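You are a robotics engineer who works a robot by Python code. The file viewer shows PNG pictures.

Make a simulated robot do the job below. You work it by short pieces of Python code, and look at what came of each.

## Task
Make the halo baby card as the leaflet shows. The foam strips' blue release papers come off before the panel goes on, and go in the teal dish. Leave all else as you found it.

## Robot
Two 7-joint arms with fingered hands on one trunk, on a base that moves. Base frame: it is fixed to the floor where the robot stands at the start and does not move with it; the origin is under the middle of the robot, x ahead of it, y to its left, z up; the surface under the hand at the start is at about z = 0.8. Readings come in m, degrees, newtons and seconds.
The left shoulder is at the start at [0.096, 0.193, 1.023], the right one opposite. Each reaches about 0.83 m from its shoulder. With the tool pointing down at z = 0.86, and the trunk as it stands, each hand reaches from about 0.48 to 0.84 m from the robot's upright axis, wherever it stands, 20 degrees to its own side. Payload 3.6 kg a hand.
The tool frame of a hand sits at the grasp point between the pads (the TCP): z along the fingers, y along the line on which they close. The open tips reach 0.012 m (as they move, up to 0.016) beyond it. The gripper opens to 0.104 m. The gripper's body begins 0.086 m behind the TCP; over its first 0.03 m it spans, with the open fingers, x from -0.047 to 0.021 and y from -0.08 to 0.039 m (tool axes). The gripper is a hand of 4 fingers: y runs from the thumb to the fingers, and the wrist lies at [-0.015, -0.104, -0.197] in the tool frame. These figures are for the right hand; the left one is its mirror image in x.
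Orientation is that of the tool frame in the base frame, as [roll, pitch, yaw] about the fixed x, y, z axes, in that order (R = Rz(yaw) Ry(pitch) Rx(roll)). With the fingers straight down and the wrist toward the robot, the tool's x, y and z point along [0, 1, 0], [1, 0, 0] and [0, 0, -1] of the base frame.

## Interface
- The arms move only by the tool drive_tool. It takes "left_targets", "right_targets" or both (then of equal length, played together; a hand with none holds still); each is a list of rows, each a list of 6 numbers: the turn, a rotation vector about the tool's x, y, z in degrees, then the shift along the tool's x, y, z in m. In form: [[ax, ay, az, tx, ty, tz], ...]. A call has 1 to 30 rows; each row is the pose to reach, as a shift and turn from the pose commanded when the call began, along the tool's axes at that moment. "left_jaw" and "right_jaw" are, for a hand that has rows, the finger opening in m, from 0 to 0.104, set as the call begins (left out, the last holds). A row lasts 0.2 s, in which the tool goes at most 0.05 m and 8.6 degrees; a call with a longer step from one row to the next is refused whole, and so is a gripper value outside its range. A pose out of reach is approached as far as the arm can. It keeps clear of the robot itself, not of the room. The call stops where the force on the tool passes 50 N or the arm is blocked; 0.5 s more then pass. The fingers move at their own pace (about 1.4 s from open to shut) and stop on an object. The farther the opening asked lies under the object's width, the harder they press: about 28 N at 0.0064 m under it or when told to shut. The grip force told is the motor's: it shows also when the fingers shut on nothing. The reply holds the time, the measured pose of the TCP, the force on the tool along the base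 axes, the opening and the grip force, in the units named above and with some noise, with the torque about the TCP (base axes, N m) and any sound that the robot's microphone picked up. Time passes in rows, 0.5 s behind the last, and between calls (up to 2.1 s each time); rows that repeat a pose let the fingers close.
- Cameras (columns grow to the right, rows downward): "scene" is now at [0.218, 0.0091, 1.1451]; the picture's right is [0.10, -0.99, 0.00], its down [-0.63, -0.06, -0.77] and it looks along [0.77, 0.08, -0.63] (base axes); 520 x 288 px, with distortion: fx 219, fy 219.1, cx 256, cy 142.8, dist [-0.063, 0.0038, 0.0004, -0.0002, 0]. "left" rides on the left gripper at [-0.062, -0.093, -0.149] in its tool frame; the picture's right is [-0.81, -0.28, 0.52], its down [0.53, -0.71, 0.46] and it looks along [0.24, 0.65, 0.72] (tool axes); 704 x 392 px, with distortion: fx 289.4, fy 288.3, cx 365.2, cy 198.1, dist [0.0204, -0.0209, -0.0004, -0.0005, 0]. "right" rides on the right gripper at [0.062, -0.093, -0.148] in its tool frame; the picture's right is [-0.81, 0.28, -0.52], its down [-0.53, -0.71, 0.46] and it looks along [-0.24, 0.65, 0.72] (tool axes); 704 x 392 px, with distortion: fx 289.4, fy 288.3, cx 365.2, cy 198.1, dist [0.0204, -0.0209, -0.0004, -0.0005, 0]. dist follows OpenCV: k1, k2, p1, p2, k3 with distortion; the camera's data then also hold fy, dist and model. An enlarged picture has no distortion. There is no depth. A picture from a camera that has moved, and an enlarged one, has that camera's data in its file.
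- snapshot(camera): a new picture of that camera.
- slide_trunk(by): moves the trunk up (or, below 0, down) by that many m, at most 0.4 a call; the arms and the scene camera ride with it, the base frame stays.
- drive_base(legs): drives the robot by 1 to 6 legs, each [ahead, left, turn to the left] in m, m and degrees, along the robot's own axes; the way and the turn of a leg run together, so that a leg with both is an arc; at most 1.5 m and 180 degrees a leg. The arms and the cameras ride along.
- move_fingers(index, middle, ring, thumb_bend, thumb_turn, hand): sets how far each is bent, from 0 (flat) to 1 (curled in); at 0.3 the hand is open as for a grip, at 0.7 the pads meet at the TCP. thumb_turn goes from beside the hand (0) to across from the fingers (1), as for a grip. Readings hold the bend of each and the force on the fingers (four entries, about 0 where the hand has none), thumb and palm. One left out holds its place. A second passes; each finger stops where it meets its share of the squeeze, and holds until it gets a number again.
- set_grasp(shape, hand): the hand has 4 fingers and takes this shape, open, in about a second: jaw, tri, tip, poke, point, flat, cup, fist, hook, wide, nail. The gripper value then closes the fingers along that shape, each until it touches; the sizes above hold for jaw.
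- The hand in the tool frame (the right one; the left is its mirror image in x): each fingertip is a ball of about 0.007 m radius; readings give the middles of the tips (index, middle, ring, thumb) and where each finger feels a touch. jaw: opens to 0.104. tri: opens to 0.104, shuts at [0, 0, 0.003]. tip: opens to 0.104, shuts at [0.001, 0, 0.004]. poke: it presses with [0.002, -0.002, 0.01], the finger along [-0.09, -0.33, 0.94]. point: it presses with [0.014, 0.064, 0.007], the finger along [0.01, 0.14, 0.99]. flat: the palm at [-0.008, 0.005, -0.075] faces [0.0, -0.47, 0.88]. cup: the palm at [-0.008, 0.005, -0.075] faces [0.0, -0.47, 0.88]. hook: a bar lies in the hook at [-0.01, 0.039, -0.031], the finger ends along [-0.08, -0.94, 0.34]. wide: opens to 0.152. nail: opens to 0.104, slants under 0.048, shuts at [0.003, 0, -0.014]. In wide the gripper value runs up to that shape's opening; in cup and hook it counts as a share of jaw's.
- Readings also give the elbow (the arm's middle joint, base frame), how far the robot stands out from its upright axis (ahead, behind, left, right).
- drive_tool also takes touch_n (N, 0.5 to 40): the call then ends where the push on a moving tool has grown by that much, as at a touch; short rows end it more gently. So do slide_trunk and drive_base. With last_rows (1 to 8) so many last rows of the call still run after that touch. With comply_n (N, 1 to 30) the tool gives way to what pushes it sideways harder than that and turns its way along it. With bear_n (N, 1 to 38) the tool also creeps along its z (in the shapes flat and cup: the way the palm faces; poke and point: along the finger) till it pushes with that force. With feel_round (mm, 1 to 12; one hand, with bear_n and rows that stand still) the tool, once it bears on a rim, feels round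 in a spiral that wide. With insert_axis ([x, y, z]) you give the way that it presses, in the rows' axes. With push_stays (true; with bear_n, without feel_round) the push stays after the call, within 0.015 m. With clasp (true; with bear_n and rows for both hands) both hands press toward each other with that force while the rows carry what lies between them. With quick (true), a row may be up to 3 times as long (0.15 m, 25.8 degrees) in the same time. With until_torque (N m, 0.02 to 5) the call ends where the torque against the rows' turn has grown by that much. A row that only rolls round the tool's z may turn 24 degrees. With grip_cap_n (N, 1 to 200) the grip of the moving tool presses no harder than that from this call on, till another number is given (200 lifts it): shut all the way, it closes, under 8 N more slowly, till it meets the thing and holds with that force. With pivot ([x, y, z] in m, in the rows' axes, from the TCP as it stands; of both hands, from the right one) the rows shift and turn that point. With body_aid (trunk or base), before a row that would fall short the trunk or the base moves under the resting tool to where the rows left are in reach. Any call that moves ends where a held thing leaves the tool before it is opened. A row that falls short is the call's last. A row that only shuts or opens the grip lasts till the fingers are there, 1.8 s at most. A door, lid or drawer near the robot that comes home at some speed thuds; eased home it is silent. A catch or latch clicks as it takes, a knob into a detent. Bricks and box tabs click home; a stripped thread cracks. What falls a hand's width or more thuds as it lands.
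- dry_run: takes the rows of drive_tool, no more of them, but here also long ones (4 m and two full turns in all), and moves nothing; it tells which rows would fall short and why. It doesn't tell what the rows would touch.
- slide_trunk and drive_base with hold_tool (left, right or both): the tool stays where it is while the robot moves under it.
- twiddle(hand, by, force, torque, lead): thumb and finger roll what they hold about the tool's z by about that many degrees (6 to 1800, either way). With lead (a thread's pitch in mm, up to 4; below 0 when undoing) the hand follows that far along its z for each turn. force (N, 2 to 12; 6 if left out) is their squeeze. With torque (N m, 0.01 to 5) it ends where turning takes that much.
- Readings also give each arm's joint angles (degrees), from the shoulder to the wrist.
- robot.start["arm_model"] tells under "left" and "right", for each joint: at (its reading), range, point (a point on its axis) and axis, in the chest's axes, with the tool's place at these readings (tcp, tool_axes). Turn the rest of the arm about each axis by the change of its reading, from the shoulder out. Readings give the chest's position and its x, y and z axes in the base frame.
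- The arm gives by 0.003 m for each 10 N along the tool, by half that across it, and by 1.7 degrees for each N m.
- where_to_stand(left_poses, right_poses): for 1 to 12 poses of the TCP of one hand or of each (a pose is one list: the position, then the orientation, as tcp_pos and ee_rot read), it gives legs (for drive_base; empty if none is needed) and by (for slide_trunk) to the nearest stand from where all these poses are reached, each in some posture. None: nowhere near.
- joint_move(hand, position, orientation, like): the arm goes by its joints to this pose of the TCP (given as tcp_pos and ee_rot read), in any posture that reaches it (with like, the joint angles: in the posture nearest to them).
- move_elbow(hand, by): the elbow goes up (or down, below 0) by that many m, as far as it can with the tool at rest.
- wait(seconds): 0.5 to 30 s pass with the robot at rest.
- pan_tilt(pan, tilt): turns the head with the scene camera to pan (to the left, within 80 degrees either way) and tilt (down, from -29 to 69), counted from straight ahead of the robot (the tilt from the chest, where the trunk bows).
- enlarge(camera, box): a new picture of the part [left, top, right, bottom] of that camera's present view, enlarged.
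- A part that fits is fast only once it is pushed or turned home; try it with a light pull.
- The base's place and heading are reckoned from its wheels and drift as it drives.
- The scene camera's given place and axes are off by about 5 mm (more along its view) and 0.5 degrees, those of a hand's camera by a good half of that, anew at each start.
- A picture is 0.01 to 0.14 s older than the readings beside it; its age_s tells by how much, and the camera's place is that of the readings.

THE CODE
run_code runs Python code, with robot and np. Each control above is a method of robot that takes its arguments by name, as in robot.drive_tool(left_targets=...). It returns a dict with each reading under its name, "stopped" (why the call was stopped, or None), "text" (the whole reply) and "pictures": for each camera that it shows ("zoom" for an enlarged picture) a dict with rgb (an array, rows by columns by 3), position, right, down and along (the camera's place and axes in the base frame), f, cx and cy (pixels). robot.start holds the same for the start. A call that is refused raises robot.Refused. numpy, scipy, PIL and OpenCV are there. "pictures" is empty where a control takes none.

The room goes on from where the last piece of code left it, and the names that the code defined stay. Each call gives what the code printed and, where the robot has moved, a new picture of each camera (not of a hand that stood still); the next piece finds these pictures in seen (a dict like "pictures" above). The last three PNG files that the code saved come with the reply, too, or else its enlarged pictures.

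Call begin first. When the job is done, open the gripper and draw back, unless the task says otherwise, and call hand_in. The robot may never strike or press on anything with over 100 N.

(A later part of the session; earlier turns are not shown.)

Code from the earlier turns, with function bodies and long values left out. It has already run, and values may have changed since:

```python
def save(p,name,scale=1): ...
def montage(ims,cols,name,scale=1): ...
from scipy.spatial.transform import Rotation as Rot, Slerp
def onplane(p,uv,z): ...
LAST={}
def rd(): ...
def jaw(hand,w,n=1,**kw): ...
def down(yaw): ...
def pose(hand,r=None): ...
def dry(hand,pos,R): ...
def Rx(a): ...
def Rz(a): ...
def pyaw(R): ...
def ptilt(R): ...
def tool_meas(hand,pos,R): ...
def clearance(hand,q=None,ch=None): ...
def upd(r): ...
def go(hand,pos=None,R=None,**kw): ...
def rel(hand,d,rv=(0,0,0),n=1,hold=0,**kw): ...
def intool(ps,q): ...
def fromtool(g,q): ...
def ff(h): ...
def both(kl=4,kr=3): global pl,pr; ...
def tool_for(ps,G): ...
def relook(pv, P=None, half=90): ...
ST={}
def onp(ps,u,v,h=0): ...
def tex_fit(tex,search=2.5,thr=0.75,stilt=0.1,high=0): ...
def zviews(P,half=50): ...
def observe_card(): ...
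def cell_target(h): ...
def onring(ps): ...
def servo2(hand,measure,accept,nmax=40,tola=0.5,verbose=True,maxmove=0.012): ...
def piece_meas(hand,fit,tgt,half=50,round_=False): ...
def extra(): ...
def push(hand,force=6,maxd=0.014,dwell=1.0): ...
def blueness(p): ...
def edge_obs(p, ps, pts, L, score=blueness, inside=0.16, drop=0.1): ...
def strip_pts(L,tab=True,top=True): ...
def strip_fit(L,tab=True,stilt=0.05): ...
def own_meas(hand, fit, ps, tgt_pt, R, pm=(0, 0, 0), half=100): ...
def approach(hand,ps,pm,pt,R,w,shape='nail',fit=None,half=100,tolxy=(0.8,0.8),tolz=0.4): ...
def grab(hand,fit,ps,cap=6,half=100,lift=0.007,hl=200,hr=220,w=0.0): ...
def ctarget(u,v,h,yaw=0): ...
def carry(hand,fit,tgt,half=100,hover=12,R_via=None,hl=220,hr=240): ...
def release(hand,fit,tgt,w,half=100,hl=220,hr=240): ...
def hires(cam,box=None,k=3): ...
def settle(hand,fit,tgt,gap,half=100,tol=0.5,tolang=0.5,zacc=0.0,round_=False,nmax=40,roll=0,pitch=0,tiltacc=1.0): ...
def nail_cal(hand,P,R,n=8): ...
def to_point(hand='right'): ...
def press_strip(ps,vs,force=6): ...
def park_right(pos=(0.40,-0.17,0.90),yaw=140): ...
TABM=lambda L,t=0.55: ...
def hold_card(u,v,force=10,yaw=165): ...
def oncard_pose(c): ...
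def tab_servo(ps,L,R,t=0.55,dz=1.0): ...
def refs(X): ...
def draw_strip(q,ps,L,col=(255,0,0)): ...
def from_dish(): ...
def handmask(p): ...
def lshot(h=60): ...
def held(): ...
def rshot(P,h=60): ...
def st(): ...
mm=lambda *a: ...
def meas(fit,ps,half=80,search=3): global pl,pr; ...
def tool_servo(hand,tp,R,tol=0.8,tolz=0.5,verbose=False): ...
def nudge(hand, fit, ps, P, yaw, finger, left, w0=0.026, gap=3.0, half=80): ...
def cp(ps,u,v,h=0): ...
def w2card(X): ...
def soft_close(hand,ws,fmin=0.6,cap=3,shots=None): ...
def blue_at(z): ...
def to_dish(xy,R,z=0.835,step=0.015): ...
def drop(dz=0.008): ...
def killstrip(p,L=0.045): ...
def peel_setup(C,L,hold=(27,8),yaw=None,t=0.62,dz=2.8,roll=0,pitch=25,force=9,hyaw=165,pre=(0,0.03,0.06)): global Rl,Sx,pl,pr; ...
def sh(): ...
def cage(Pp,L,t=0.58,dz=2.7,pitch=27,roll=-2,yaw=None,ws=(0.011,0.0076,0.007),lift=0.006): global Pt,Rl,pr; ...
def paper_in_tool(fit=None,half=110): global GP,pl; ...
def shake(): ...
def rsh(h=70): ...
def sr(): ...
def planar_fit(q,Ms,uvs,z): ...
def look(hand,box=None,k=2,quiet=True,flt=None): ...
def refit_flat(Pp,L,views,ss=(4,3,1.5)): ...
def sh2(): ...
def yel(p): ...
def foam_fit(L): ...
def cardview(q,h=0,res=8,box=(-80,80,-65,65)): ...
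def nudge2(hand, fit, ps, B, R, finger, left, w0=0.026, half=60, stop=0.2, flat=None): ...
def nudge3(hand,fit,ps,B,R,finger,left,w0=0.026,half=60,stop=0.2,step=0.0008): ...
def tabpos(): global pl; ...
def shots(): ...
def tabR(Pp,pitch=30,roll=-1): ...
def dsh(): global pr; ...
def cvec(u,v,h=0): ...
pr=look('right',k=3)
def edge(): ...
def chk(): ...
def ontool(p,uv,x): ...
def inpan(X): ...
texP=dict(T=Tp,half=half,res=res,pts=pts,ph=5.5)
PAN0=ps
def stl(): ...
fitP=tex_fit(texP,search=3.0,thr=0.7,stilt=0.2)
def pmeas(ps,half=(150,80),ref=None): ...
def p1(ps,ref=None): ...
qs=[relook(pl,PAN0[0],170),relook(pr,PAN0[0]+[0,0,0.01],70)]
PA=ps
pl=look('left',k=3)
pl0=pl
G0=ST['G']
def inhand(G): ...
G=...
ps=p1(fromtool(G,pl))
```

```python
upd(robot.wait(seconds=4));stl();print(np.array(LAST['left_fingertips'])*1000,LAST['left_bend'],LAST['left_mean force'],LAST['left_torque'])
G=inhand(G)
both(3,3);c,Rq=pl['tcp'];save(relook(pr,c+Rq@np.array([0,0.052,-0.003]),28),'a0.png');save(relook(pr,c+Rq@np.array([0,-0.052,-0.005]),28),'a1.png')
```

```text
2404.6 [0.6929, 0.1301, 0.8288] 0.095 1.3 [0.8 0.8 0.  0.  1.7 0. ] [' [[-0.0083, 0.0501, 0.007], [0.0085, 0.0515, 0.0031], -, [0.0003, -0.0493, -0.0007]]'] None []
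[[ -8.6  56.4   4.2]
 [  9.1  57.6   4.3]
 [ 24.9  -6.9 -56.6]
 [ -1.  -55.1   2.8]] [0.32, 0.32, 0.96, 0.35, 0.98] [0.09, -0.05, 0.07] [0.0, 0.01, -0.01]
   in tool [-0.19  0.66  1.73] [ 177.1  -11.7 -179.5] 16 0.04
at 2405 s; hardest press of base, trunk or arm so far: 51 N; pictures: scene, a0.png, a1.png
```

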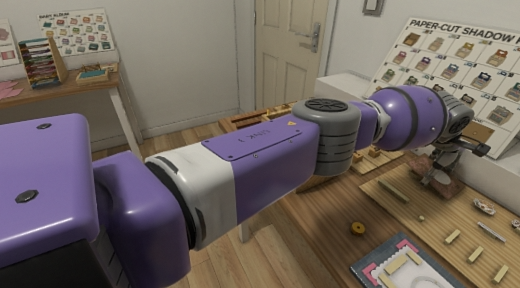

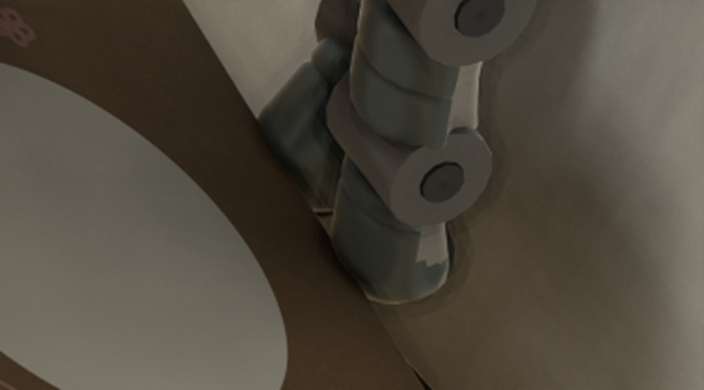

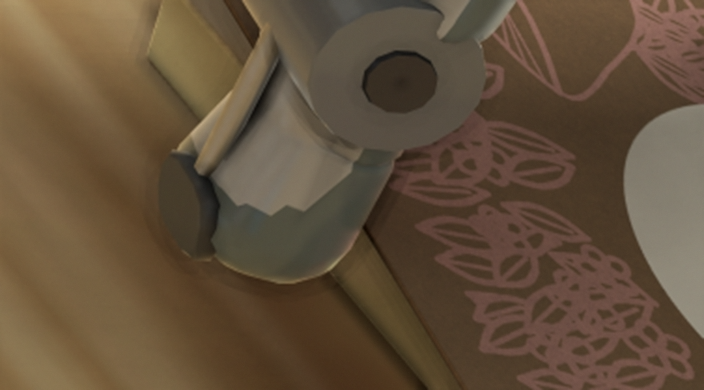

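```python
rel('left',[0,0,-0.0095],n=10);stl();G=inhand(G)
jaw('left',0.104,5);rel('left',[0,0,0.012],n=5);rel('left',[-0.006,0,0.025],n=4)
pl=look('left',k=3);p2,n,e=tex_fit(texP,search=6.0,thr=0.7,stilt=0.2)([relook(pl,PA[0],160)],PA);PA=p1(p2)
assert np.abs(ptilt(PA[1])).max()<1
def mf(**k):
    r=upd(robot.move_fingers(hand='left',**k));print(k,(np.array(LAST['left_fingertips'])*1000).round(1).tolist(),LAST['left_bend'],ff('left'),LAST['left_shape']);return r
mf(index=0.95);mf(index=0.82,ring=0.82)
pr=look('right',k=3);c,Rq=pose('left');save(relook(pr,c+[0,0,0.015],55),'a0.png')
```

```text
2407.1 [0.6927, 0.1326, 0.8189] 0.0903 1.1 [0.  0.1 0.  0.  0.  0. ] [] stopped in row 10 (left hand): the held thing left the tool; the commanded pose is now the measured one []
piece not found
piece not found
   in tool [-0.19  0.66  1.73] [ 177.1  -11.7 -179.5] 0 99
   panel [ 0.5 11.5 -0.4] 1.3 [ 0.   -0.05] 20 0.05 in tool [-0.16 10.06 39.14] [178.6  -0.1 178.9]
{'index': 0.95} [[-8.6, 51.7, 3.7], [9.4, 59.0, 4.3], [24.3, -6.6, -54.6], [0.6, -60.0, 0.9]] [0.35, 0.3, 0.95, 0.35, 0.97] [0.  0.  0.  0.  0.1 0. ] fingers
{'index': 0.82, 'ring': 0.82} [[-10.3, 43.6, 4.6], [9.4, 59.0, 4.3], [24.7, -7.2, -53.0], [0.6, -60.0, 0.9]] [0.41, 0.3, 0.93, 0.35, 0.97] [0.  0.1 0.  0.  0.  0. ] fingers
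at 2427 s; hardest press of base, trunk or arm so far: 51 N; pictures: scene, left, a0.png
```

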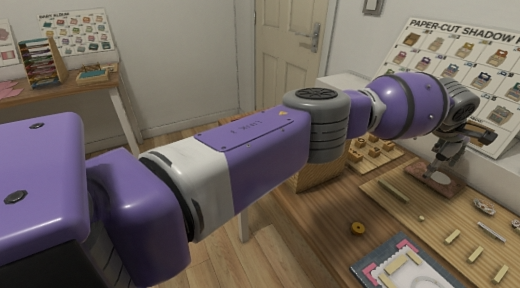

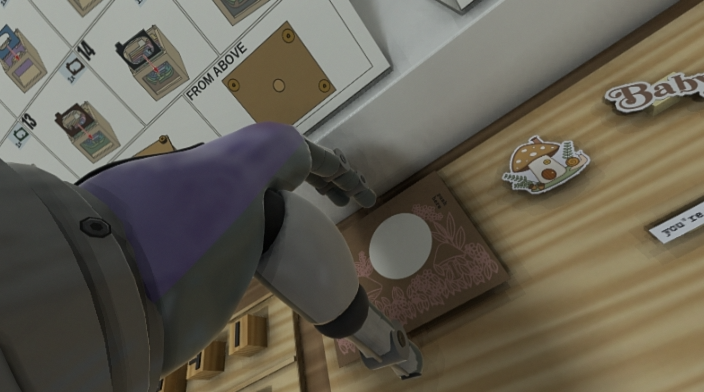

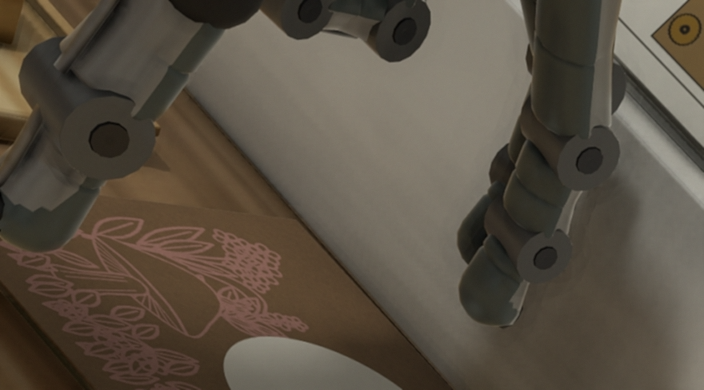

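```python
upd(robot.drive_tool(left_targets=[[0]*6],grip_cap_n=10))
mf(index=0.84,ring=0.84);mf(index=0.84,ring=0.84);mf(index=0.84,ring=0.84)
pr=look('right',k=3);c,Rq=pose('left');save(relook(pr,c+[0,0,0.012],62),'a0.png')
```

```text
{'index': 0.84, 'ring': 0.84} [[-7.4, 6.9, -0.9], [9.4, 59.0, 4.3], [25.3, -13.4, -44.1], [0.6, -60.0, 0.9]] [0.72, 0.3, 0.9, 0.35, 0.97] [0.  0.  0.  0.1 0.1 0. ] fingers
{'index': 0.84, 'ring': 0.84} [[-2.8, -12.5, -13.9], [9.4, 59.0, 4.3], [24.9, -14.8, -36.1], [0.6, -60.0, 0.9]] [0.8, 0.3, 0.86, 0.35, 0.98] [0.1 0.  0.  0.  0.1 0. ] fingers
{'index': 0.84, 'ring': 0.84} [[-4.3, -15.2, -23.6], [9.4, 59.0, 4.3], [24.0, -14.4, -29.8], [0.6, -60.0, 0.9]] [0.83, 0.3, 0.84, 0.35, 0.98] [0.  0.1 0.  0.  0.  0. ] fingers
at 2431 s; hardest press of base, trunk or arm so far: 51 N; pictures: scene, left, a0.png
```

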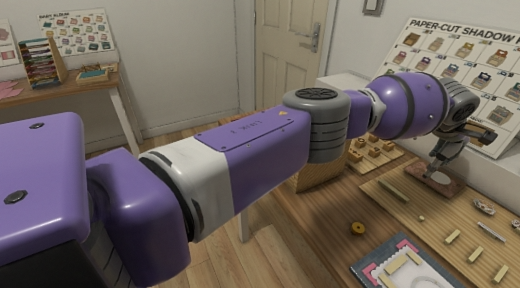

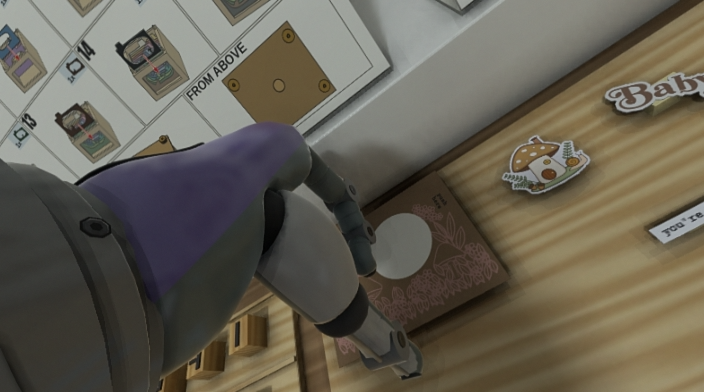

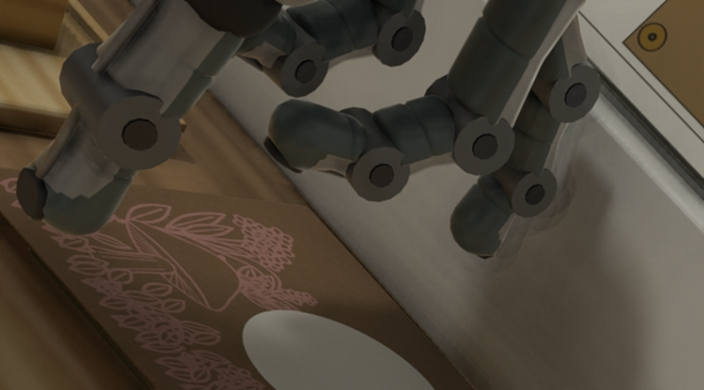

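```python
z0=relook(pr,c+[0,0,0.012],62);pl=look('left',k=3);c,Rq=pl['tcp']
for nm,uv,x in [('thumb IP',(138,133),-8),('thumb tip',(78,200),0),('mid PIP',(575,93),1),('mid DIP',(535,193),1),('mid tip',(479,227),9.4),('idx DIP',(381,174),-12),('idx PIP',(484,146),-14),('idx tip',(303,134),-4.3),('idx nail',(297,172),-4.3),('ring DIP',(305,69),17),('ring PIP',(402,38),17)]: print(nm,ontool(z0,uv,x))
ims=[z0];mf(index=0.78,ring=0.76);mf(index=0.78,ring=0.76);mf(index=0.78,ring=0.76)
ims.append(relook(pr,pose('left')[0]+[0,0,0.012],62));montage(ims,2,'a0.png')
```

```text
thumb IP [ -8.  -54.5 -19.3]
thumb tip [ -0.  -57.    2.6]
mid PIP [  1.   64.8 -41.9]
mid DIP [  1.   66.5 -12.8]
mid tip [ 9.4 62.1  4.5]
idx DIP [-12.    3.1 -20.2]
idx PIP [-14.   26.9 -32.3]
idx tip [ -4.3 -13.6 -22.4]
idx nail [ -4.3 -11.7 -13.1]
ring DIP [ 17.    0.5 -25.8]
ring PIP [ 17.   23.2 -37.9]
{'index': 0.78, 'ring': 0.76} [[-5.0, -13.1, -16.5], [9.4, 59.0, 4.3], [24.8, -8.5, -19.7], [0.6, -60.0, 0.9]] [0.81, 0.3, 0.8, 0.35, 0.98] [0.  0.1 0.1 0.  0.1 0.1] fingers
{'index': 0.78, 'ring': 0.76} [[-4.2, -9.7, -10.6], [9.4, 59.0, 4.3], [24.9, -6.1, -11.5], [0.6, -60.0, 0.9]] [0.78, 0.3, 0.77, 0.35, 0.98] [0.1 0.  0.  0.  0.1 0. ] fingers
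{'index': 0.78, 'ring': 0.76} [[-5.0, -8.9, -10.2], [9.4, 59.0, 4.3], [24.8, -5.3, -11.2], [0.6, -60.0, 0.9]] [0.78, 0.3, 0.76, 0.35, 0.98] [0.  0.  0.1 0.1 0.  0.1] fingers
at 2435 s; hardest press of base, trunk or arm so far: 51 N; pictures: scene, a0.png
```

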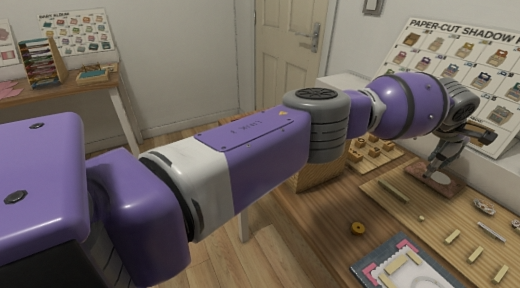

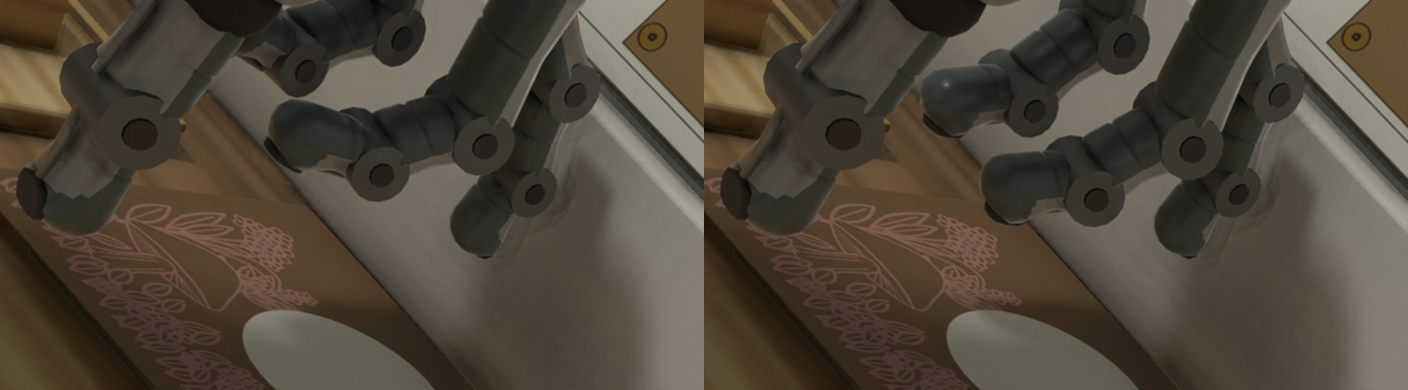

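```python
for it in range(5):
    T=np.array(LAST['left_fingertips'])*1000;k={}
    if it==0: bi,br=0.772,0.748
    else:
        ei,er=-8.3-T[0,2],-8.3-T[2,2]
        if abs(ei)<0.9 and abs(er)<0.9: break
        if abs(ei)>=0.9: bi-=ei*0.004
        if abs(er)>=0.9: br-=er*0.004
    mf(index=float(bi),ring=float(br))
pl=look('left',k=3);PA=p1(PA)
```

```text
{'index': 0.772, 'ring': 0.748} [[-5.2, -7.8, -7.6], [9.4, 59.0, 4.3], [24.9, -2.1, -6.7], [0.6, -60.0, 0.9]] [0.77, 0.3, 0.74, 0.35, 0.98] [0.  0.  0.  0.1 0.1 0. ] fingers
{'index': 0.772, 'ring': 0.7544} [[-5.2, -7.8, -7.6], [9.4, 59.0, 4.3], [25.4, -3.0, -8.2], [0.6, -60.0, 0.9]] [0.77, 0.3, 0.75, 0.35, 0.98] [0.  0.  0.  0.1 0.  0.1] fingers
   panel [ 0.5 11.5 -0.4] 1.28 [ 0.02 -0.06] 18 0.04 in tool [-0.17 10.07 39.18] [178.6  -0.1 179. ]
at 2437 s; hardest press of base, trunk or arm so far: 51 N; pictures: scene, 10942_zoom.png, 10943_zoom.png, 10944_zoom.png
```

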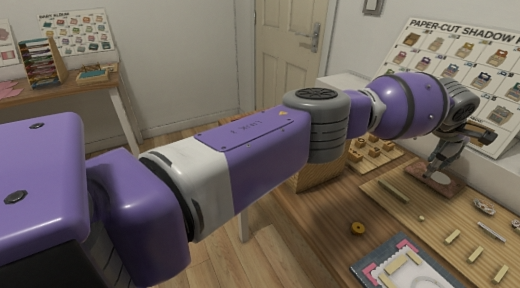

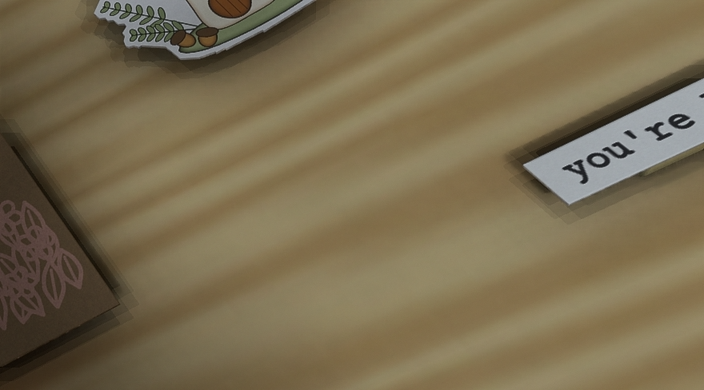

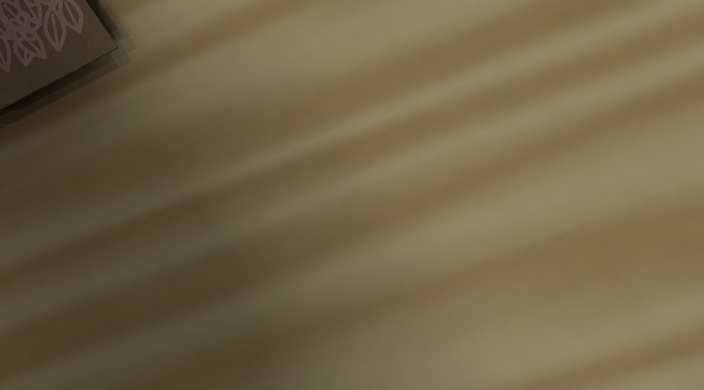

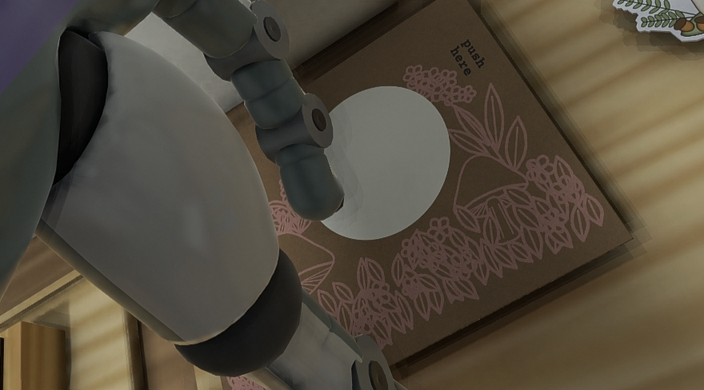

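```python
RP=down(pyaw(PA[1])+90-4.45)@Rx(-0.8);tpP=PA[0]-RP@np.array([0.0049,0.0003,0.0016])
print(dry('left',tpP,RP).split('\n')[0])
m=tool_meas('left',tpP,RP);e,a,_=m();rel('left',-e+[-0.002,0,0.024],-a,n=4,touch_n=2.5);stl()
ok=servo2('left',tool_meas('left',tpP+[0,0,0.016],RP),lambda e,a,k:np.linalg.norm(e[:2])<0.7+0.03*k and abs(e[2])<2,tola=0.6,verbose=False);stl()
e,a,_=m();rel('left',-e+[0,0,0.002],-a,n=10,touch_n=2.5);stl()
pl=look('left',k=3);ps=p1(PA)
assert np.abs(ptilt(ps[1])).max()<1 and np.linalg.norm(ps[0]-PA[0])<0.003
ok=servo2('left',m,lambda e,a,k:abs(e[0])<0.6+0.02*k and abs(e[1])<0.8+0.02*k and abs(e[2])<0.4+0.02*k and np.linalg.norm(a)<0.7,tola=0.6);stl()
both(3,3);ps=p1(PA);save(relook(pr,PA[0]+[0,0,0.01],60),'a0.png');print(clearance('left'))
```

```text
every row is in reach
2438.0 [0.6959, 0.1247, 0.8403] 0.0377 0.0 [0.  0.  0.  0.  0.1 0.1] [] None []
servo ok after 2 [-0.57 -0.45  1.92] [ 0.16  0.13 -0.05]
2439.3 [0.6962, 0.1267, 0.8367] 0.0377 0.1 [0.  0.1 0.  0.1 0.1 0. ] [] None []
2441.9 [0.6962, 0.1243, 0.8214] 0.0377 0.0 [0.1 0.1 0.  0.  0.  0.1] [] None []
   panel [ 0.4 11.5 -0.3] 1.27 [-0.03 -0.15] 16 0.05 in tool [6.2  0.68 4.05] [179.2   0.1 175.4]
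   0 [ 1.24 -0.67  2.6 ] [ 0.22  0.12 -0.09] [0.1 0. ] 0.0
   1 [0.22 1.25 0.72] [ 0.09  0.09 -0.05] [0. 0.] 0.4
   2 [-1.11  0.37  0.07] [ 0.18  0.01 -0.03] [0.1 0. ] 0.0
   3 [ 0.01 -0.17 -0.28] [ 0.11  0.12 -0.03] [0. 0.] -0.2
servo ok after 3 [ 0.01 -0.17 -0.28] [ 0.11  0.12 -0.03]
2444.1 [0.6969, 0.1269, 0.8176] 0.0377 0.1 [0. 0. 0. 0. 0. 0.] [] None []
   panel [ 0.4 11.4 -0.2] 1.27 [-0.01 -0.15] 16 0.06 in tool [4.95 0.28 1.17] [179.2   0.  175.5]
0.05333419429969999
at 2444 s; hardest press of base, trunk or arm so far: 51 N; pictures: scene, left, a0.png
```

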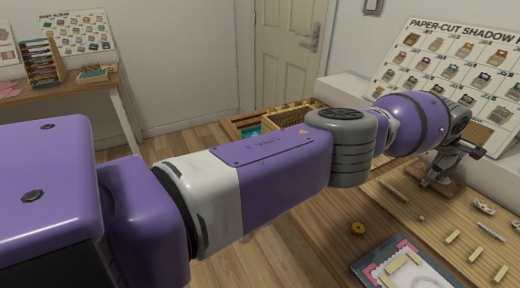

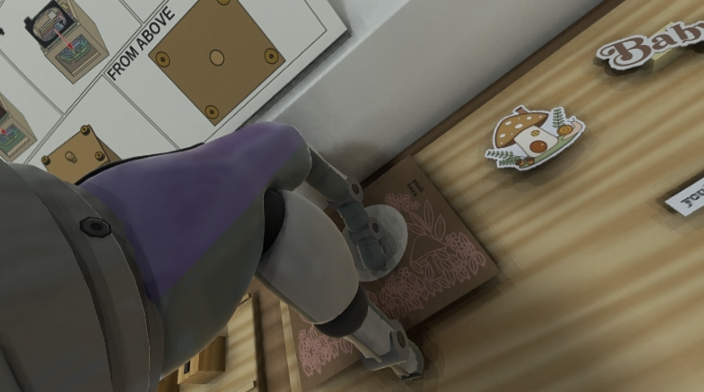

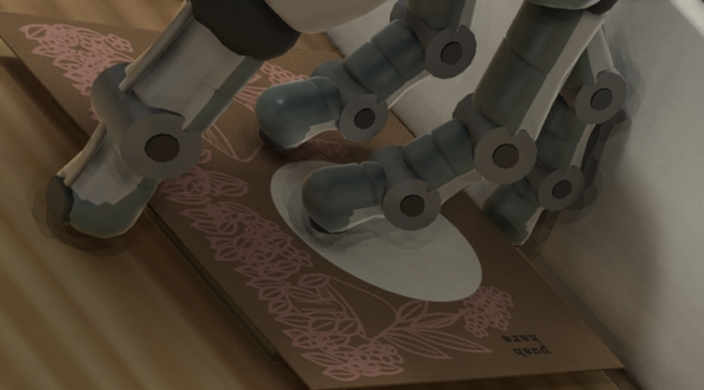

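```python
pl0=pl;G=ST['G']
upd(robot.drive_tool(left_targets=[[0]*6],grip_cap_n=2.5))
for k in range(3):
    mf(middle=0.38,thumb_bend=0.42)
    if ff('left')[[1,4]].min()>1.0: break
stl();G=inhand(G)
if ff('left')[[1,4]].min()>0.8:
    rel('left',[0,0,0.005],n=5);stl();G=inhand(G)
    upd(robot.wait(seconds=1.5));stl();G=inhand(G)
save(relook(pr,PA[0]+[0,0,0.01],60),'a0.png')
```

```text
{'middle': 0.38, 'thumb_bend': 0.42} [[-5.2, -7.8, -7.6], [11.6, 53.6, 4.1], [25.4, -3.0, -8.2], [-1.5, -53.5, 3.4]] [0.77, 0.35, 0.75, 0.38, 0.98] [1.4 1.4 0.  0.  1.8 0.1] fingers
2445.7 [0.6966, 0.1273, 0.8181] 0.0309 2.0 [1.4 1.4 0.  0.  1.8 0.1] [' [[-0.0091, -0.0121, -0.0007], [0.0114, 0.0517, -0.0059], -, [-0.0005, -0.0455, 0.0014]]'] None []
   in tool [ 5.41  2.08 -2.53] [-175.1    0.2  173.8] 15 0.07
2447.2 [0.6967, 0.1267, 0.8233] 0.0288 0.9 [0.  0.8 0.1 0.  1.  0. ] [' [-, [0.0112, 0.0528, -0.011], -, [-0.0008, -0.0433, 0.0065]]'] None []
   in tool [ 5.32  3.92 -2.97] [-169.3    0.2  174.1] 15 0.06
2448.7 [0.6965, 0.1267, 0.8238] 0.0282 1.1 [0.  0.9 0.  0.  1.5 0. ] [' [-, [0.0114, 0.0533, -0.0108], -, [-0.0006, -0.0443, 0.0071]]'] None []
   in tool [ 5.46  3.98 -2.88] [-168.7    0.2  174.1] 15 0.07
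at 2449 s; hardest press of base, trunk or arm so far: 51 N; pictures: scene, left, a0.png
```

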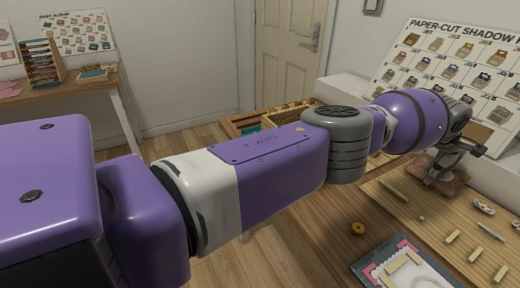

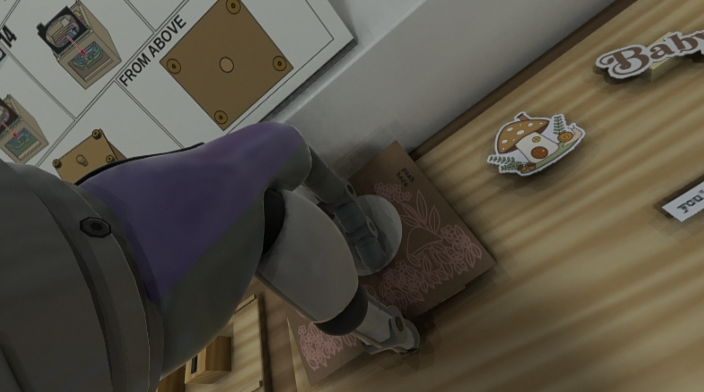

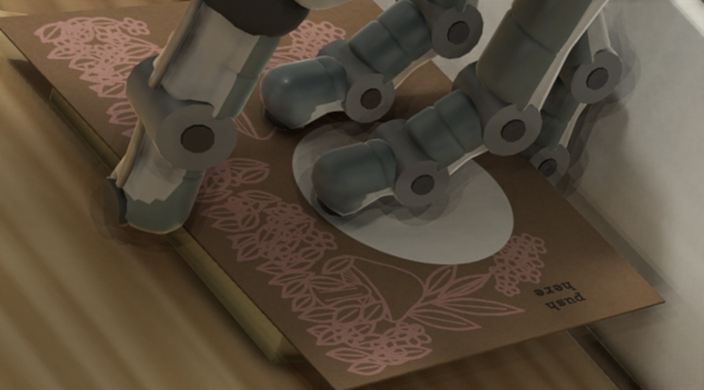

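```python
mf(middle=0.29);stl()
mf(thumb_bend=0.30);rel('left',[0,0,0.012],n=5);rel('left',[-0.012,0,0.025],n=4)
pl=look('left',k=3);p2,n,e=tex_fit(texP,search=6.0,thr=0.7,stilt=0.2)([relook(pl,PA[0],160)],PA);PA=p1(p2)
assert np.abs(ptilt(PA[1])).max()<1 and n>5
upd(robot.drive_tool(left_targets=[[0]*6],grip_cap_n=10))
mf(middle=0.21,thumb_bend=0.47);mf(middle=0.21,thumb_bend=0.47)
both(3,3);c,Rq=pl['tcp'];z0=relook(pr,c+Rq@np.array([0,0.013,-0.015]),62);save(z0,'a0.png')
```

```text
{'middle': 0.29} [[-5.3, -7.4, -7.1], [12.3, 59.6, 5.1], [25.4, -3.0, -8.2], [-1.7, -48.5, 2.8]] [0.77, 0.29, 0.75, 0.37, 0.98] [0.  0.  0.  0.  0.2 0.1] fingers
2449.9 [0.6968, 0.1268, 0.8233] 0.0283 0.0 [0.  0.  0.  0.  0.2 0.1] [] None []
{'thumb_bend': 0.3} [[-5.3, -7.4, -7.1], [11.1, 61.5, 3.9], [25.4, -3.0, -8.2], [1.4, -57.5, 2.3]] [0.77, 0.28, 0.75, 0.32, 0.98] [0.  1.2 0.1 0.  0.1 0. ] fingers
   panel [ 2.2 16.3 -0.3] 1.15 [ 0.   -0.16] 18 0.03 in tool [ 5.46 15.64 43.55] [178.8  -0.1 175.6]
{'middle': 0.21, 'thumb_bend': 0.47} [[-5.3, -7.4, -7.1], [11.0, 73.2, 1.0], [25.4, -3.0, -8.2], [-1.3, -40.9, 4.6]] [0.77, 0.21, 0.75, 0.45, 0.98] [0.1 0.  0.  0.  0.  0. ] fingers
{'middle': 0.21, 'thumb_bend': 0.47} [[-5.3, -7.4, -7.1], [11.0, 73.2, 1.0], [25.4, -3.0, -8.2], [-1.9, -38.9, 3.9]] [0.77, 0.21, 0.75, 0.48, 0.98] [0.  0.1 0.  0.  0.  0. ] fingers
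at 2456 s; hardest press of base, trunk or arm so far: 51 N; pictures: scene, left, a0.png
```

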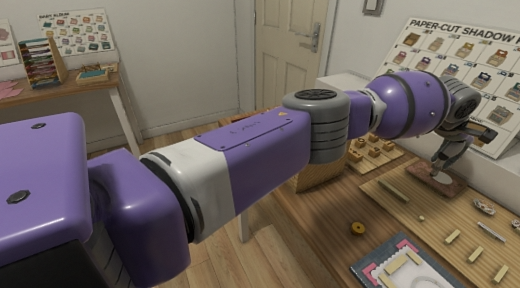

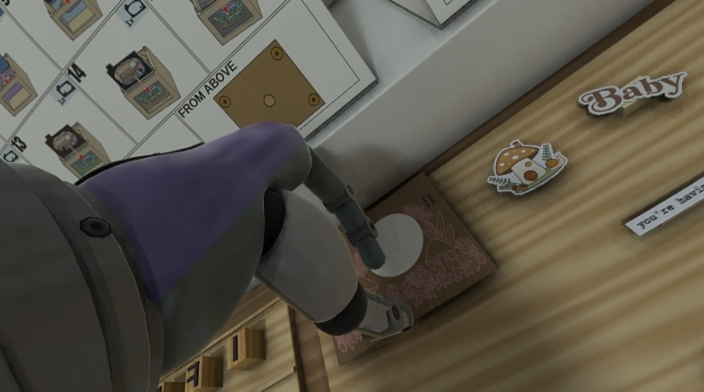

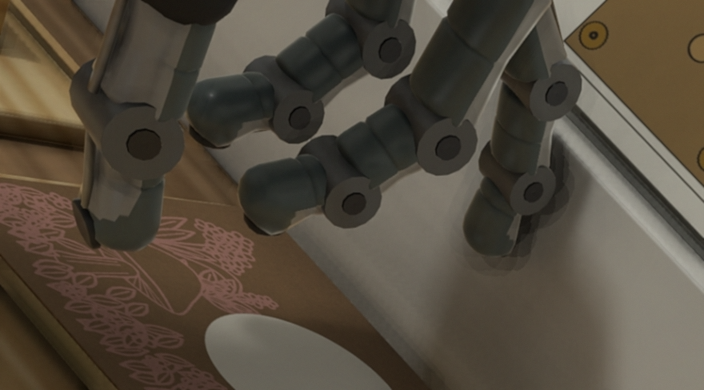

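```python
def slants(z0,tip,ip,mt,md):
    a=ontool(z0,ip,-1.9-8.5);b=ontool(z0,tip,-1.9);c_=ontool(z0,md,11-8);d=ontool(z0,mt,11)
    print(a,b,'thumb outward',np.degrees(np.arctan2(-(b[1]-a[1]),b[2]-a[2])).round(1));print(c_,d,'middle outward',np.degrees(np.arctan2(d[1]-c_[1],d[2]-c_[2])).round(1))
slants(z0,(126,214),(144,144),(490,228),(533,191))
print('thumb inner line',ontool(z0,(163,180),-1.9),ontool(z0,(160,222),-1.9));print('middle inner line',ontool(z0,(486,180),11),ontool(z0,(465,220),11))
print(inpan(c),inpan(c+Rq@np.array([0.011,0.0732,0.001])))
for nm,uv in (('mid DIP',(533,191)),('mid PIP',(556,92))): print(nm,inpan(c+Rq@ontool(z0,uv,3)/1000))
```

```text
[-10.4 -43.5 -17.6] [ -1.9 -36.2   4.3] thumb outward -18.4
[  3.   76.1 -16.7] [11.  76.2  0.8] middle outward 0.3
thumb inner line [ -1.9 -30.4  -5.2] [ -1.9 -27.9   5.1]
middle inner line [ 11.   67.7 -12.7] [11.  66.8 -0.3]
[ 6.7 -0.6 42.9] [-0.1 73.1 43.3]
mid DIP [ 8.1 75.2 61.1]
mid PIP [ 7.6 67.1 88.4]
at 2456 s; hardest press of base, trunk or arm so far: 51 N; pictures: none, as the robot has not moved
```

```python
mf(thumb_bend=0.33);mf(thumb_bend=0.33)
T=np.array(LAST['left_fingertips']);Rd_=down(pyaw(PA[1])+90-4.45)@Rx(0.5)
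B=onp(PA,0,49.65+7.0+1.5,-1.0);tpd=B-Rd_@np.array([0.011,0.0732,0.001]);print(inpan(tpd))
ok=servo2('left',tool_meas('left',tpd+[0,0,0.040],Rd_),lambda e,a,k:np.linalg.norm(e[:2])<0.9+0.03*k and abs(e[2])<3 and np.linalg.norm(a)<0.8,tola=0.6,verbose=False);stl()
m=tool_meas('left',tpd,Rd_);e,a,_=m();rel('left',-e+[0,0,0.014],-a,n=8,touch_n=2.5);stl()
ok=servo2('left',tool_meas('left',tpd+[0,0,0.013],Rd_),lambda e,a,k:abs(e[0])<1.2 and abs(e[1])<0.5+0.03*k and abs(e[2])<2,tola=0.6,verbose=False);stl()
e,a,_=m();rel('left',-e+[0,0,0.003],-a,n=8,touch_n=2.5);stl()
both(3,3);ps=p1(PA);save(relook(pr,PA[0]+[0.01,0,0.01],60),'a0.png');print(inpan(pl['tcp'][0]),inpan(tpd))
```

```text
{'thumb_bend': 0.33} [[-5.3, -7.4, -7.1], [11.0, 73.2, 1.0], [25.4, -3.0, -8.2], [0.4, -55.4, 2.8]] [0.77, 0.21, 0.75, 0.32, 0.97] [0.  0.  0.1 0.  0.  0. ] fingers
{'thumb_bend': 0.33} [[-5.3, -7.4, -7.1], [11.0, 73.2, 1.0], [25.4, -3.0, -8.2], [0.9, -56.2, 3.2]] [0.77, 0.21, 0.75, 0.33, 0.98] [0.  0.1 0.  0.  0.  0. ] fingers
[7.8 0.7 0.2]
servo ok after 2 [0.88 0.21 0.26] [ 0.07 -0.03  0.05]
2459.7 [0.687, 0.1244, 0.8588] 0.0349 0.0 [0.  0.  0.1 0.  0.1 0. ] [] None []
2461.8 [0.6862, 0.1251, 0.8319] 0.0349 0.0 [0.1 0.  0.  0.  0.  0. ] [] None []
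servo ok after 3 [-0.7   0.53 -0.02] [ 0.06 -0.05  0.09]
2463.4 [0.6882, 0.1251, 0.83] 0.0349 0.1 [0.  0.  0.1 0.  0.  0. ] [] None []
2465.4 [0.6859, 0.1251, 0.8207] 0.0349 0.0 [0.1 0.  0.1 0.  0.  0.1] [] None []
   panel [ 2.2 16.2 -0.3] 1.16 [ 0.01 -0.1 ] 15 0.05 in tool [ 6.42 15.08  2.96] [-179.6    0.1  175.6]
[7.7 0.9 2.8] [7.8 0.7 0.2]
at 2465 s; hardest press of base, trunk or arm so far: 51 N; pictures: scene, left, a0.png
```

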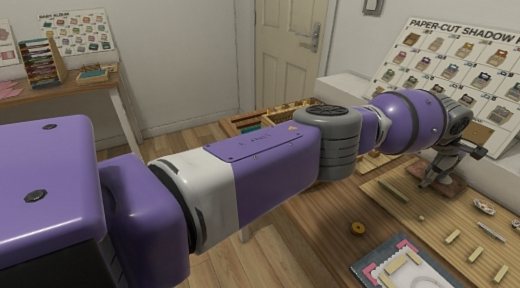

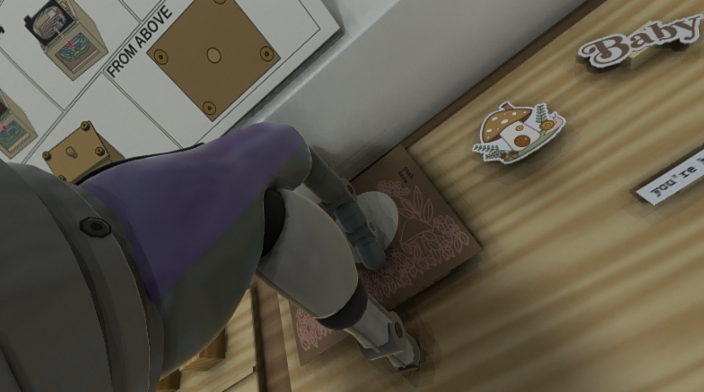

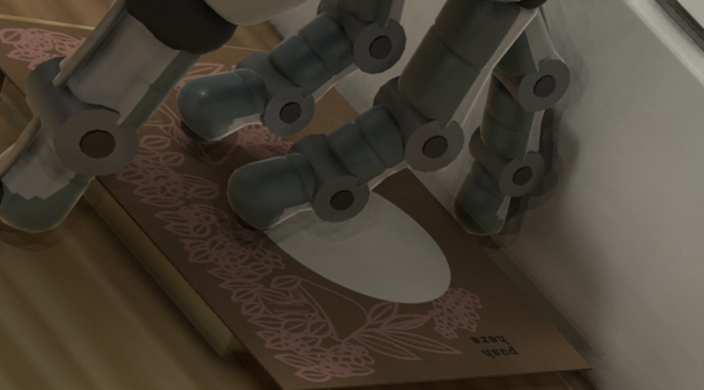

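```python
dv=-PA[1][:,1]
rel('left',dv*0.002+[0,0,-0.0013],n=4);stl()
rel('left',dv*0.017,n=16);stl()
pl=look('left',k=3);ps=p1((PA[0]+dv*0.017,PA[1]));PA=ps;print(LAST['left_fingertips'])
```

```text
2466.6 [0.6851, 0.1268, 0.8188] 0.0349 0.0 [0.  0.  0.1 0.1 0.1 0. ] [] None []
2470.1 [0.6674, 0.1281, 0.8207] 0.0349 0.1 [0.1 0.  0.  0.  0.  0. ] [] None []
   panel [ 0.3 -0.7  1.6] -0.16 [ 0.07 -0.14] 14 0.06 in tool [ 6.26 17.81  3.02] [-179.6    0.1  176.5]
[[-0.0053, -0.0074, -0.0071], [0.011, 0.0732, 0.001], [0.0254, -0.003, -0.0082], [0.0009, -0.0562, 0.0032]]
at 2470 s; hardest press of base, trunk or arm so far: 51 N; pictures: scene, left, 11197_zoom.png, 11198_zoom.png, 11199_zoom.png
```

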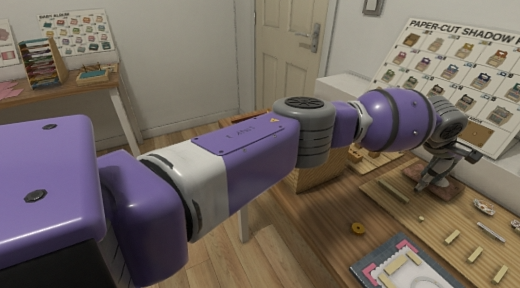

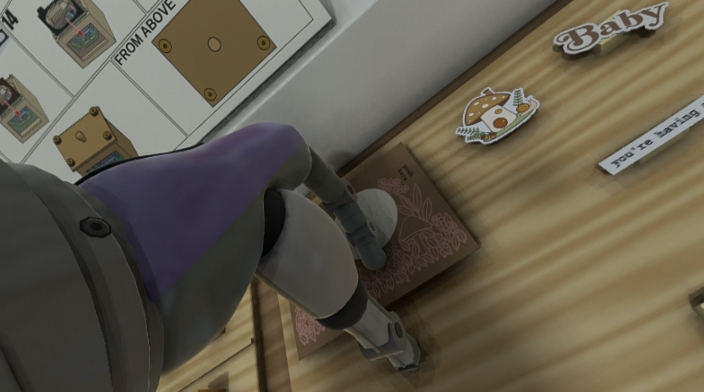

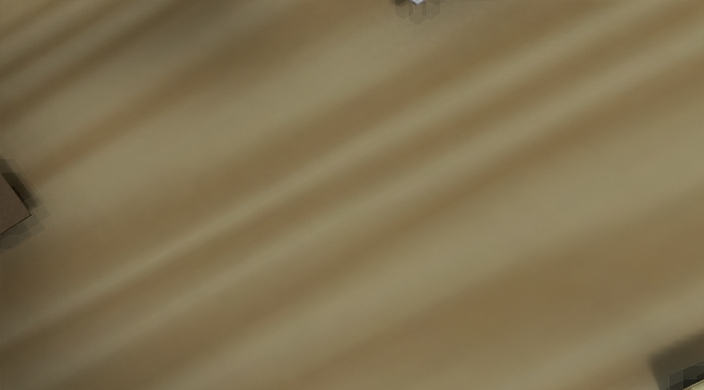

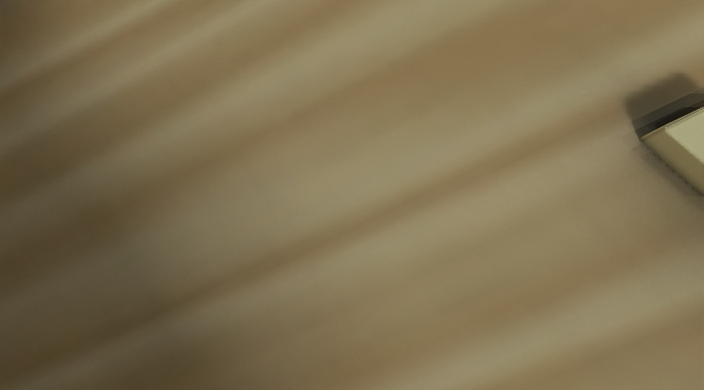

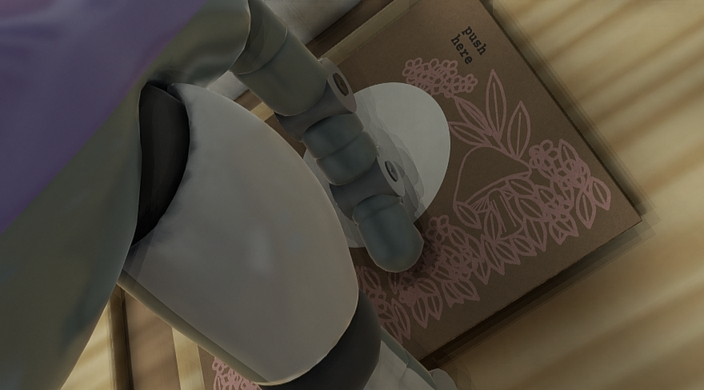

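```python
pl0=pl;G=ST['G']
def hand_servo(Gt,tol=(0.6,0.8,0.4),n=25):
    global G
    def m():
        global G
        G=inhand(G) if False else quiet_inhand(G);c,Rq=pose('left')
        ps_=(c+Rq@G[0],Rq@G[1]);tp_,R_=tool_for(ps_,Gt)
        return c-tp_,np.degrees(Rot.from_matrix(Rq@R_.T).as_rotvec()),None
    return servo2('left',m,lambda e,a,k:(np.abs(e)<np.array(tol)*(1+0.03*k)).all() and np.linalg.norm(a)<0.7,tola=0.6,nmax=n)
def quiet_inhand(G):
    pred=fromtool(G,pl0);v_=relook(pl0,pred[0],150);p2,n,e=tex_fit(texP,search=4.0,thr=0.7,stilt=0.2)([v_],pred);p2,n,e=fitP([v_],p2,1.2)
    if n<6: raise RuntimeError('panel lost')
    ST['v']=v_;return intool(p2,pl0)
Rt=down(90-5.8)@Rx(-0.3);Gt=(np.array([5.4,9.0,2.2])/1000,Rt.T@Rz(-90))
c,Rq=pose('left');tp_,R_=tool_for((c+Rq@G[0],Rq@G[1]),Gt);go('left',tp_+[0,0,0.0005],R_,step=0.002)
G=(Gt[0]+[0,0,0.0005],Gt[1]);ok=hand_servo(Gt);G=inhand(G)
upd(robot.drive_tool(left_targets=[[0]*6],grip_cap_n=2.0))
for k in range(4):
    mf(middle=0.30,thumb_bend=0.44)
    if ff('left')[[1,4]].min()>0.7: break
stl();G=inhand(G)
if ff('left')[[1,4]].min()>0.5:
    rel('left',[0,0,0.005],n=5);stl();G=inhand(G)
    upd(robot.wait(seconds=1.5));stl();G=inhand(G)
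pr=look('right',k=3);save(relook(pr,PA[0]+[0,0,0.01],60),'a0.png')
```

```text
0 [ 0.76  0.11 -0.26] [-0.07  0.34 -0.04] [0.  0.1] 0.3
   1 [-0.66 -0.08 -0.3 ] [-0.05  0.31 -0.03] [0. 0.] -0.9
   2 [ 0.61  0.16 -0.62] [-0.06  0.35 -0.02] [0.  0.1] 0.1
   3 [0.82 0.32 0.54] [-0.06  0.32 -0.05] [0.1 0. ] -1.4
   4 [0.67 0.3  0.56] [-0.06  0.32 -0.04] [0.1 0. ] 0.0
   5 [-0.87 -0.2  -0.41] [-0.06  0.34 -0.02] [0.  0.1] -0.6
   6 [-0.78 -0.15 -0.39] [-0.07  0.33 -0.03] [0.1 0. ] -0.1
   7 [-0.72 -0.13 -0.31] [-0.07  0.33 -0.04] [0. 0.] 0.4
servo ok after 7 [-0.72 -0.13 -0.31] [-0.07  0.33 -0.04]
   in tool [4.7  9.21 1.83] [-180.    -0.1  174.2] 15 0.04
{'middle': 0.3, 'thumb_bend': 0.44} [[-5.3, -7.4, -7.1], [11.9, 68.3, 4.0], [25.4, -3.0, -8.2], [0.9, -56.2, 3.2]] [0.77, 0.25, 0.75, 0.33, 0.98] [0.  0.  0.  0.1 0.  0.1] fingers
{'middle': 0.3, 'thumb_bend': 0.44} [[-5.3, -7.4, -7.1], [10.3, 67.0, 5.2], [25.4, -3.0, -8.2], [0.3, -56.9, 2.7]] [0.77, 0.25, 0.75, 0.33, 0.97] [0.  0.  0.  0.1 0.  0. ] fingers
{'middle': 0.3, 'thumb_bend': 0.44} [[-5.3, -7.4, -7.1], [10.3, 67.0, 5.2], [25.4, -3.0, -8.2], [0.3, -56.5, 0.7]] [0.77, 0.25, 0.75, 0.33, 0.97] [0.  0.  0.1 0.  0.  0. ] fingers
{'middle': 0.3, 'thumb_bend': 0.44} [[-5.3, -7.4, -7.1], [10.3, 67.0, 5.2], [25.4, -3.0, -8.2], [0.3, -56.5, 0.7]] [0.77, 0.25, 0.75, 0.33, 0.97] [0.  0.  0.  0.  0.  0.1] fingers
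2480.0 [0.6753, 0.1284, 0.8193] 0.0357 0.2 [0.  0.  0.  0.  0.  0.1] [] None []
   in tool [4.64 9.2  1.78] [-180.    -0.1  174.2] 15 0.06
at 2480 s; hardest press of base, trunk or arm so far: 51 N; pictures: scene, left, a0.png
```

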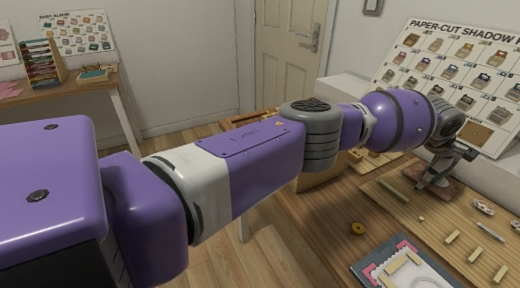

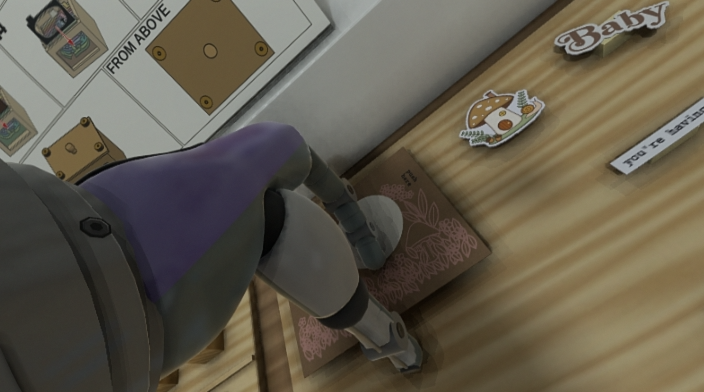

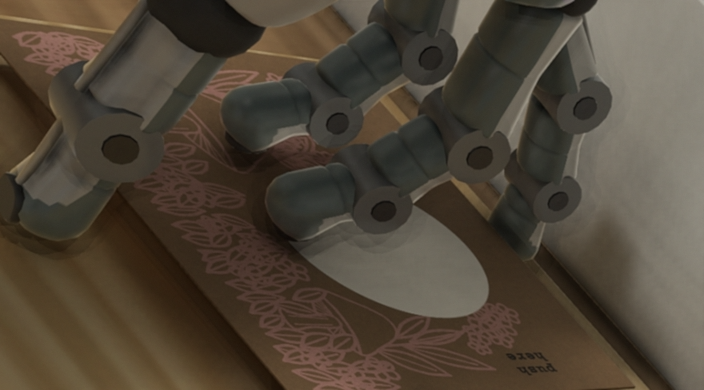

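```python
upd(robot.drive_tool(left_targets=[[0]*6],grip_cap_n=5.0))
b=0.375
for k in range(4):
    mf(thumb_bend=b);y=LAST['left_fingertips'][3][1]*1000
    if y>-49.3: break
    b+=min(0.02,(-48.3-y)*0.006)
G=inhand(G)
upd(robot.drive_tool(left_targets=[[0]*6],grip_cap_n=2.5))
for k in range(3):
    mf(middle=0.30,thumb_bend=0.45)
    if ff('left')[[1,4]].min()>0.7: break
stl();G=inhand(G)
if ff('left')[[1,4]].min()>0.5:
    rel('left',[0,0,0.005],n=5);stl();G=inhand(G)
    upd(robot.wait(seconds=1.5));stl();G=inhand(G)
pr=look('right',k=3);save(relook(pr,PA[0]+[0,0,0.01],60),'a0.png')
```

```text
{'thumb_bend': 0.375} [[-5.3, -7.4, -7.1], [10.3, 67.0, 5.2], [25.4, -3.0, -8.2], [1.4, -59.5, 2.0]] [0.77, 0.25, 0.75, 0.29, 0.98] [0.  0.  0.  0.  0.  0.1] fingers
{'thumb_bend': 0.395} [[-5.3, -7.4, -7.1], [10.3, 67.0, 5.2], [25.4, -3.0, -8.2], [0.1, -58.4, 2.2]] [0.77, 0.25, 0.75, 0.31, 0.97] [0.  0.1 0.  0.  0.  0.1] fingers
{'thumb_bend': 0.41500000000000004} [[-5.3, -7.4, -7.1], [10.3, 67.0, 5.2], [25.4, -3.0, -8.2], [-0.2, -55.9, 1.2]] [0.77, 0.25, 0.75, 0.35, 0.98] [0. 0. 0. 0. 0. 0.] fingers
{'thumb_bend': 0.43500000000000005} [[-5.3, -7.4, -7.1], [10.3, 67.0, 5.2], [25.4, -3.0, -8.2], [1.7, -58.8, 1.8]] [0.77, 0.25, 0.75, 0.34, 0.98] [0.1 0.1 0.  0.  0.  0. ] fingers
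   in tool [4.67 9.21 1.8 ] [-180.    -0.1  174.2] 15 0.05
{'middle': 0.3, 'thumb_bend': 0.45} [[-5.3, -7.4, -7.1], [10.3, 67.0, 5.2], [25.4, -3.0, -8.2], [1.1, -59.2, 1.7]] [0.77, 0.25, 0.75, 0.33, 0.98] [0.1 0.  0.1 0.  0.  0. ] fingers
{'middle': 0.3, 'thumb_bend': 0.45} [[-5.3, -7.4, -7.1], [10.3, 67.0, 5.2], [25.4, -3.0, -8.2], [-1.0, -60.4, 1.1]] [0.77, 0.25, 0.75, 0.33, 0.98] [0.  0.1 0.  0.  0.1 0. ] fingers
{'middle': 0.3, 'thumb_bend': 0.45} [[-5.3, -7.4, -7.1], [10.3, 67.0, 5.2], [25.4, -3.0, -8.2], [-0.3, -61.1, 1.2]] [0.77, 0.25, 0.75, 0.33, 0.98] [0.  0.  0.  0.1 0.1 0. ] fingers
2488.5 [0.6753, 0.1284, 0.8193] 0.0396 0.2 [0.  0.  0.  0.1 0.1 0. ] [] None []
   in tool [4.67 9.21 1.81] [-180.    -0.1  174.2] 15 0.05
at 2489 s; hardest press of base, trunk or arm so far: 51 N; pictures: scene, left, a0.png
```

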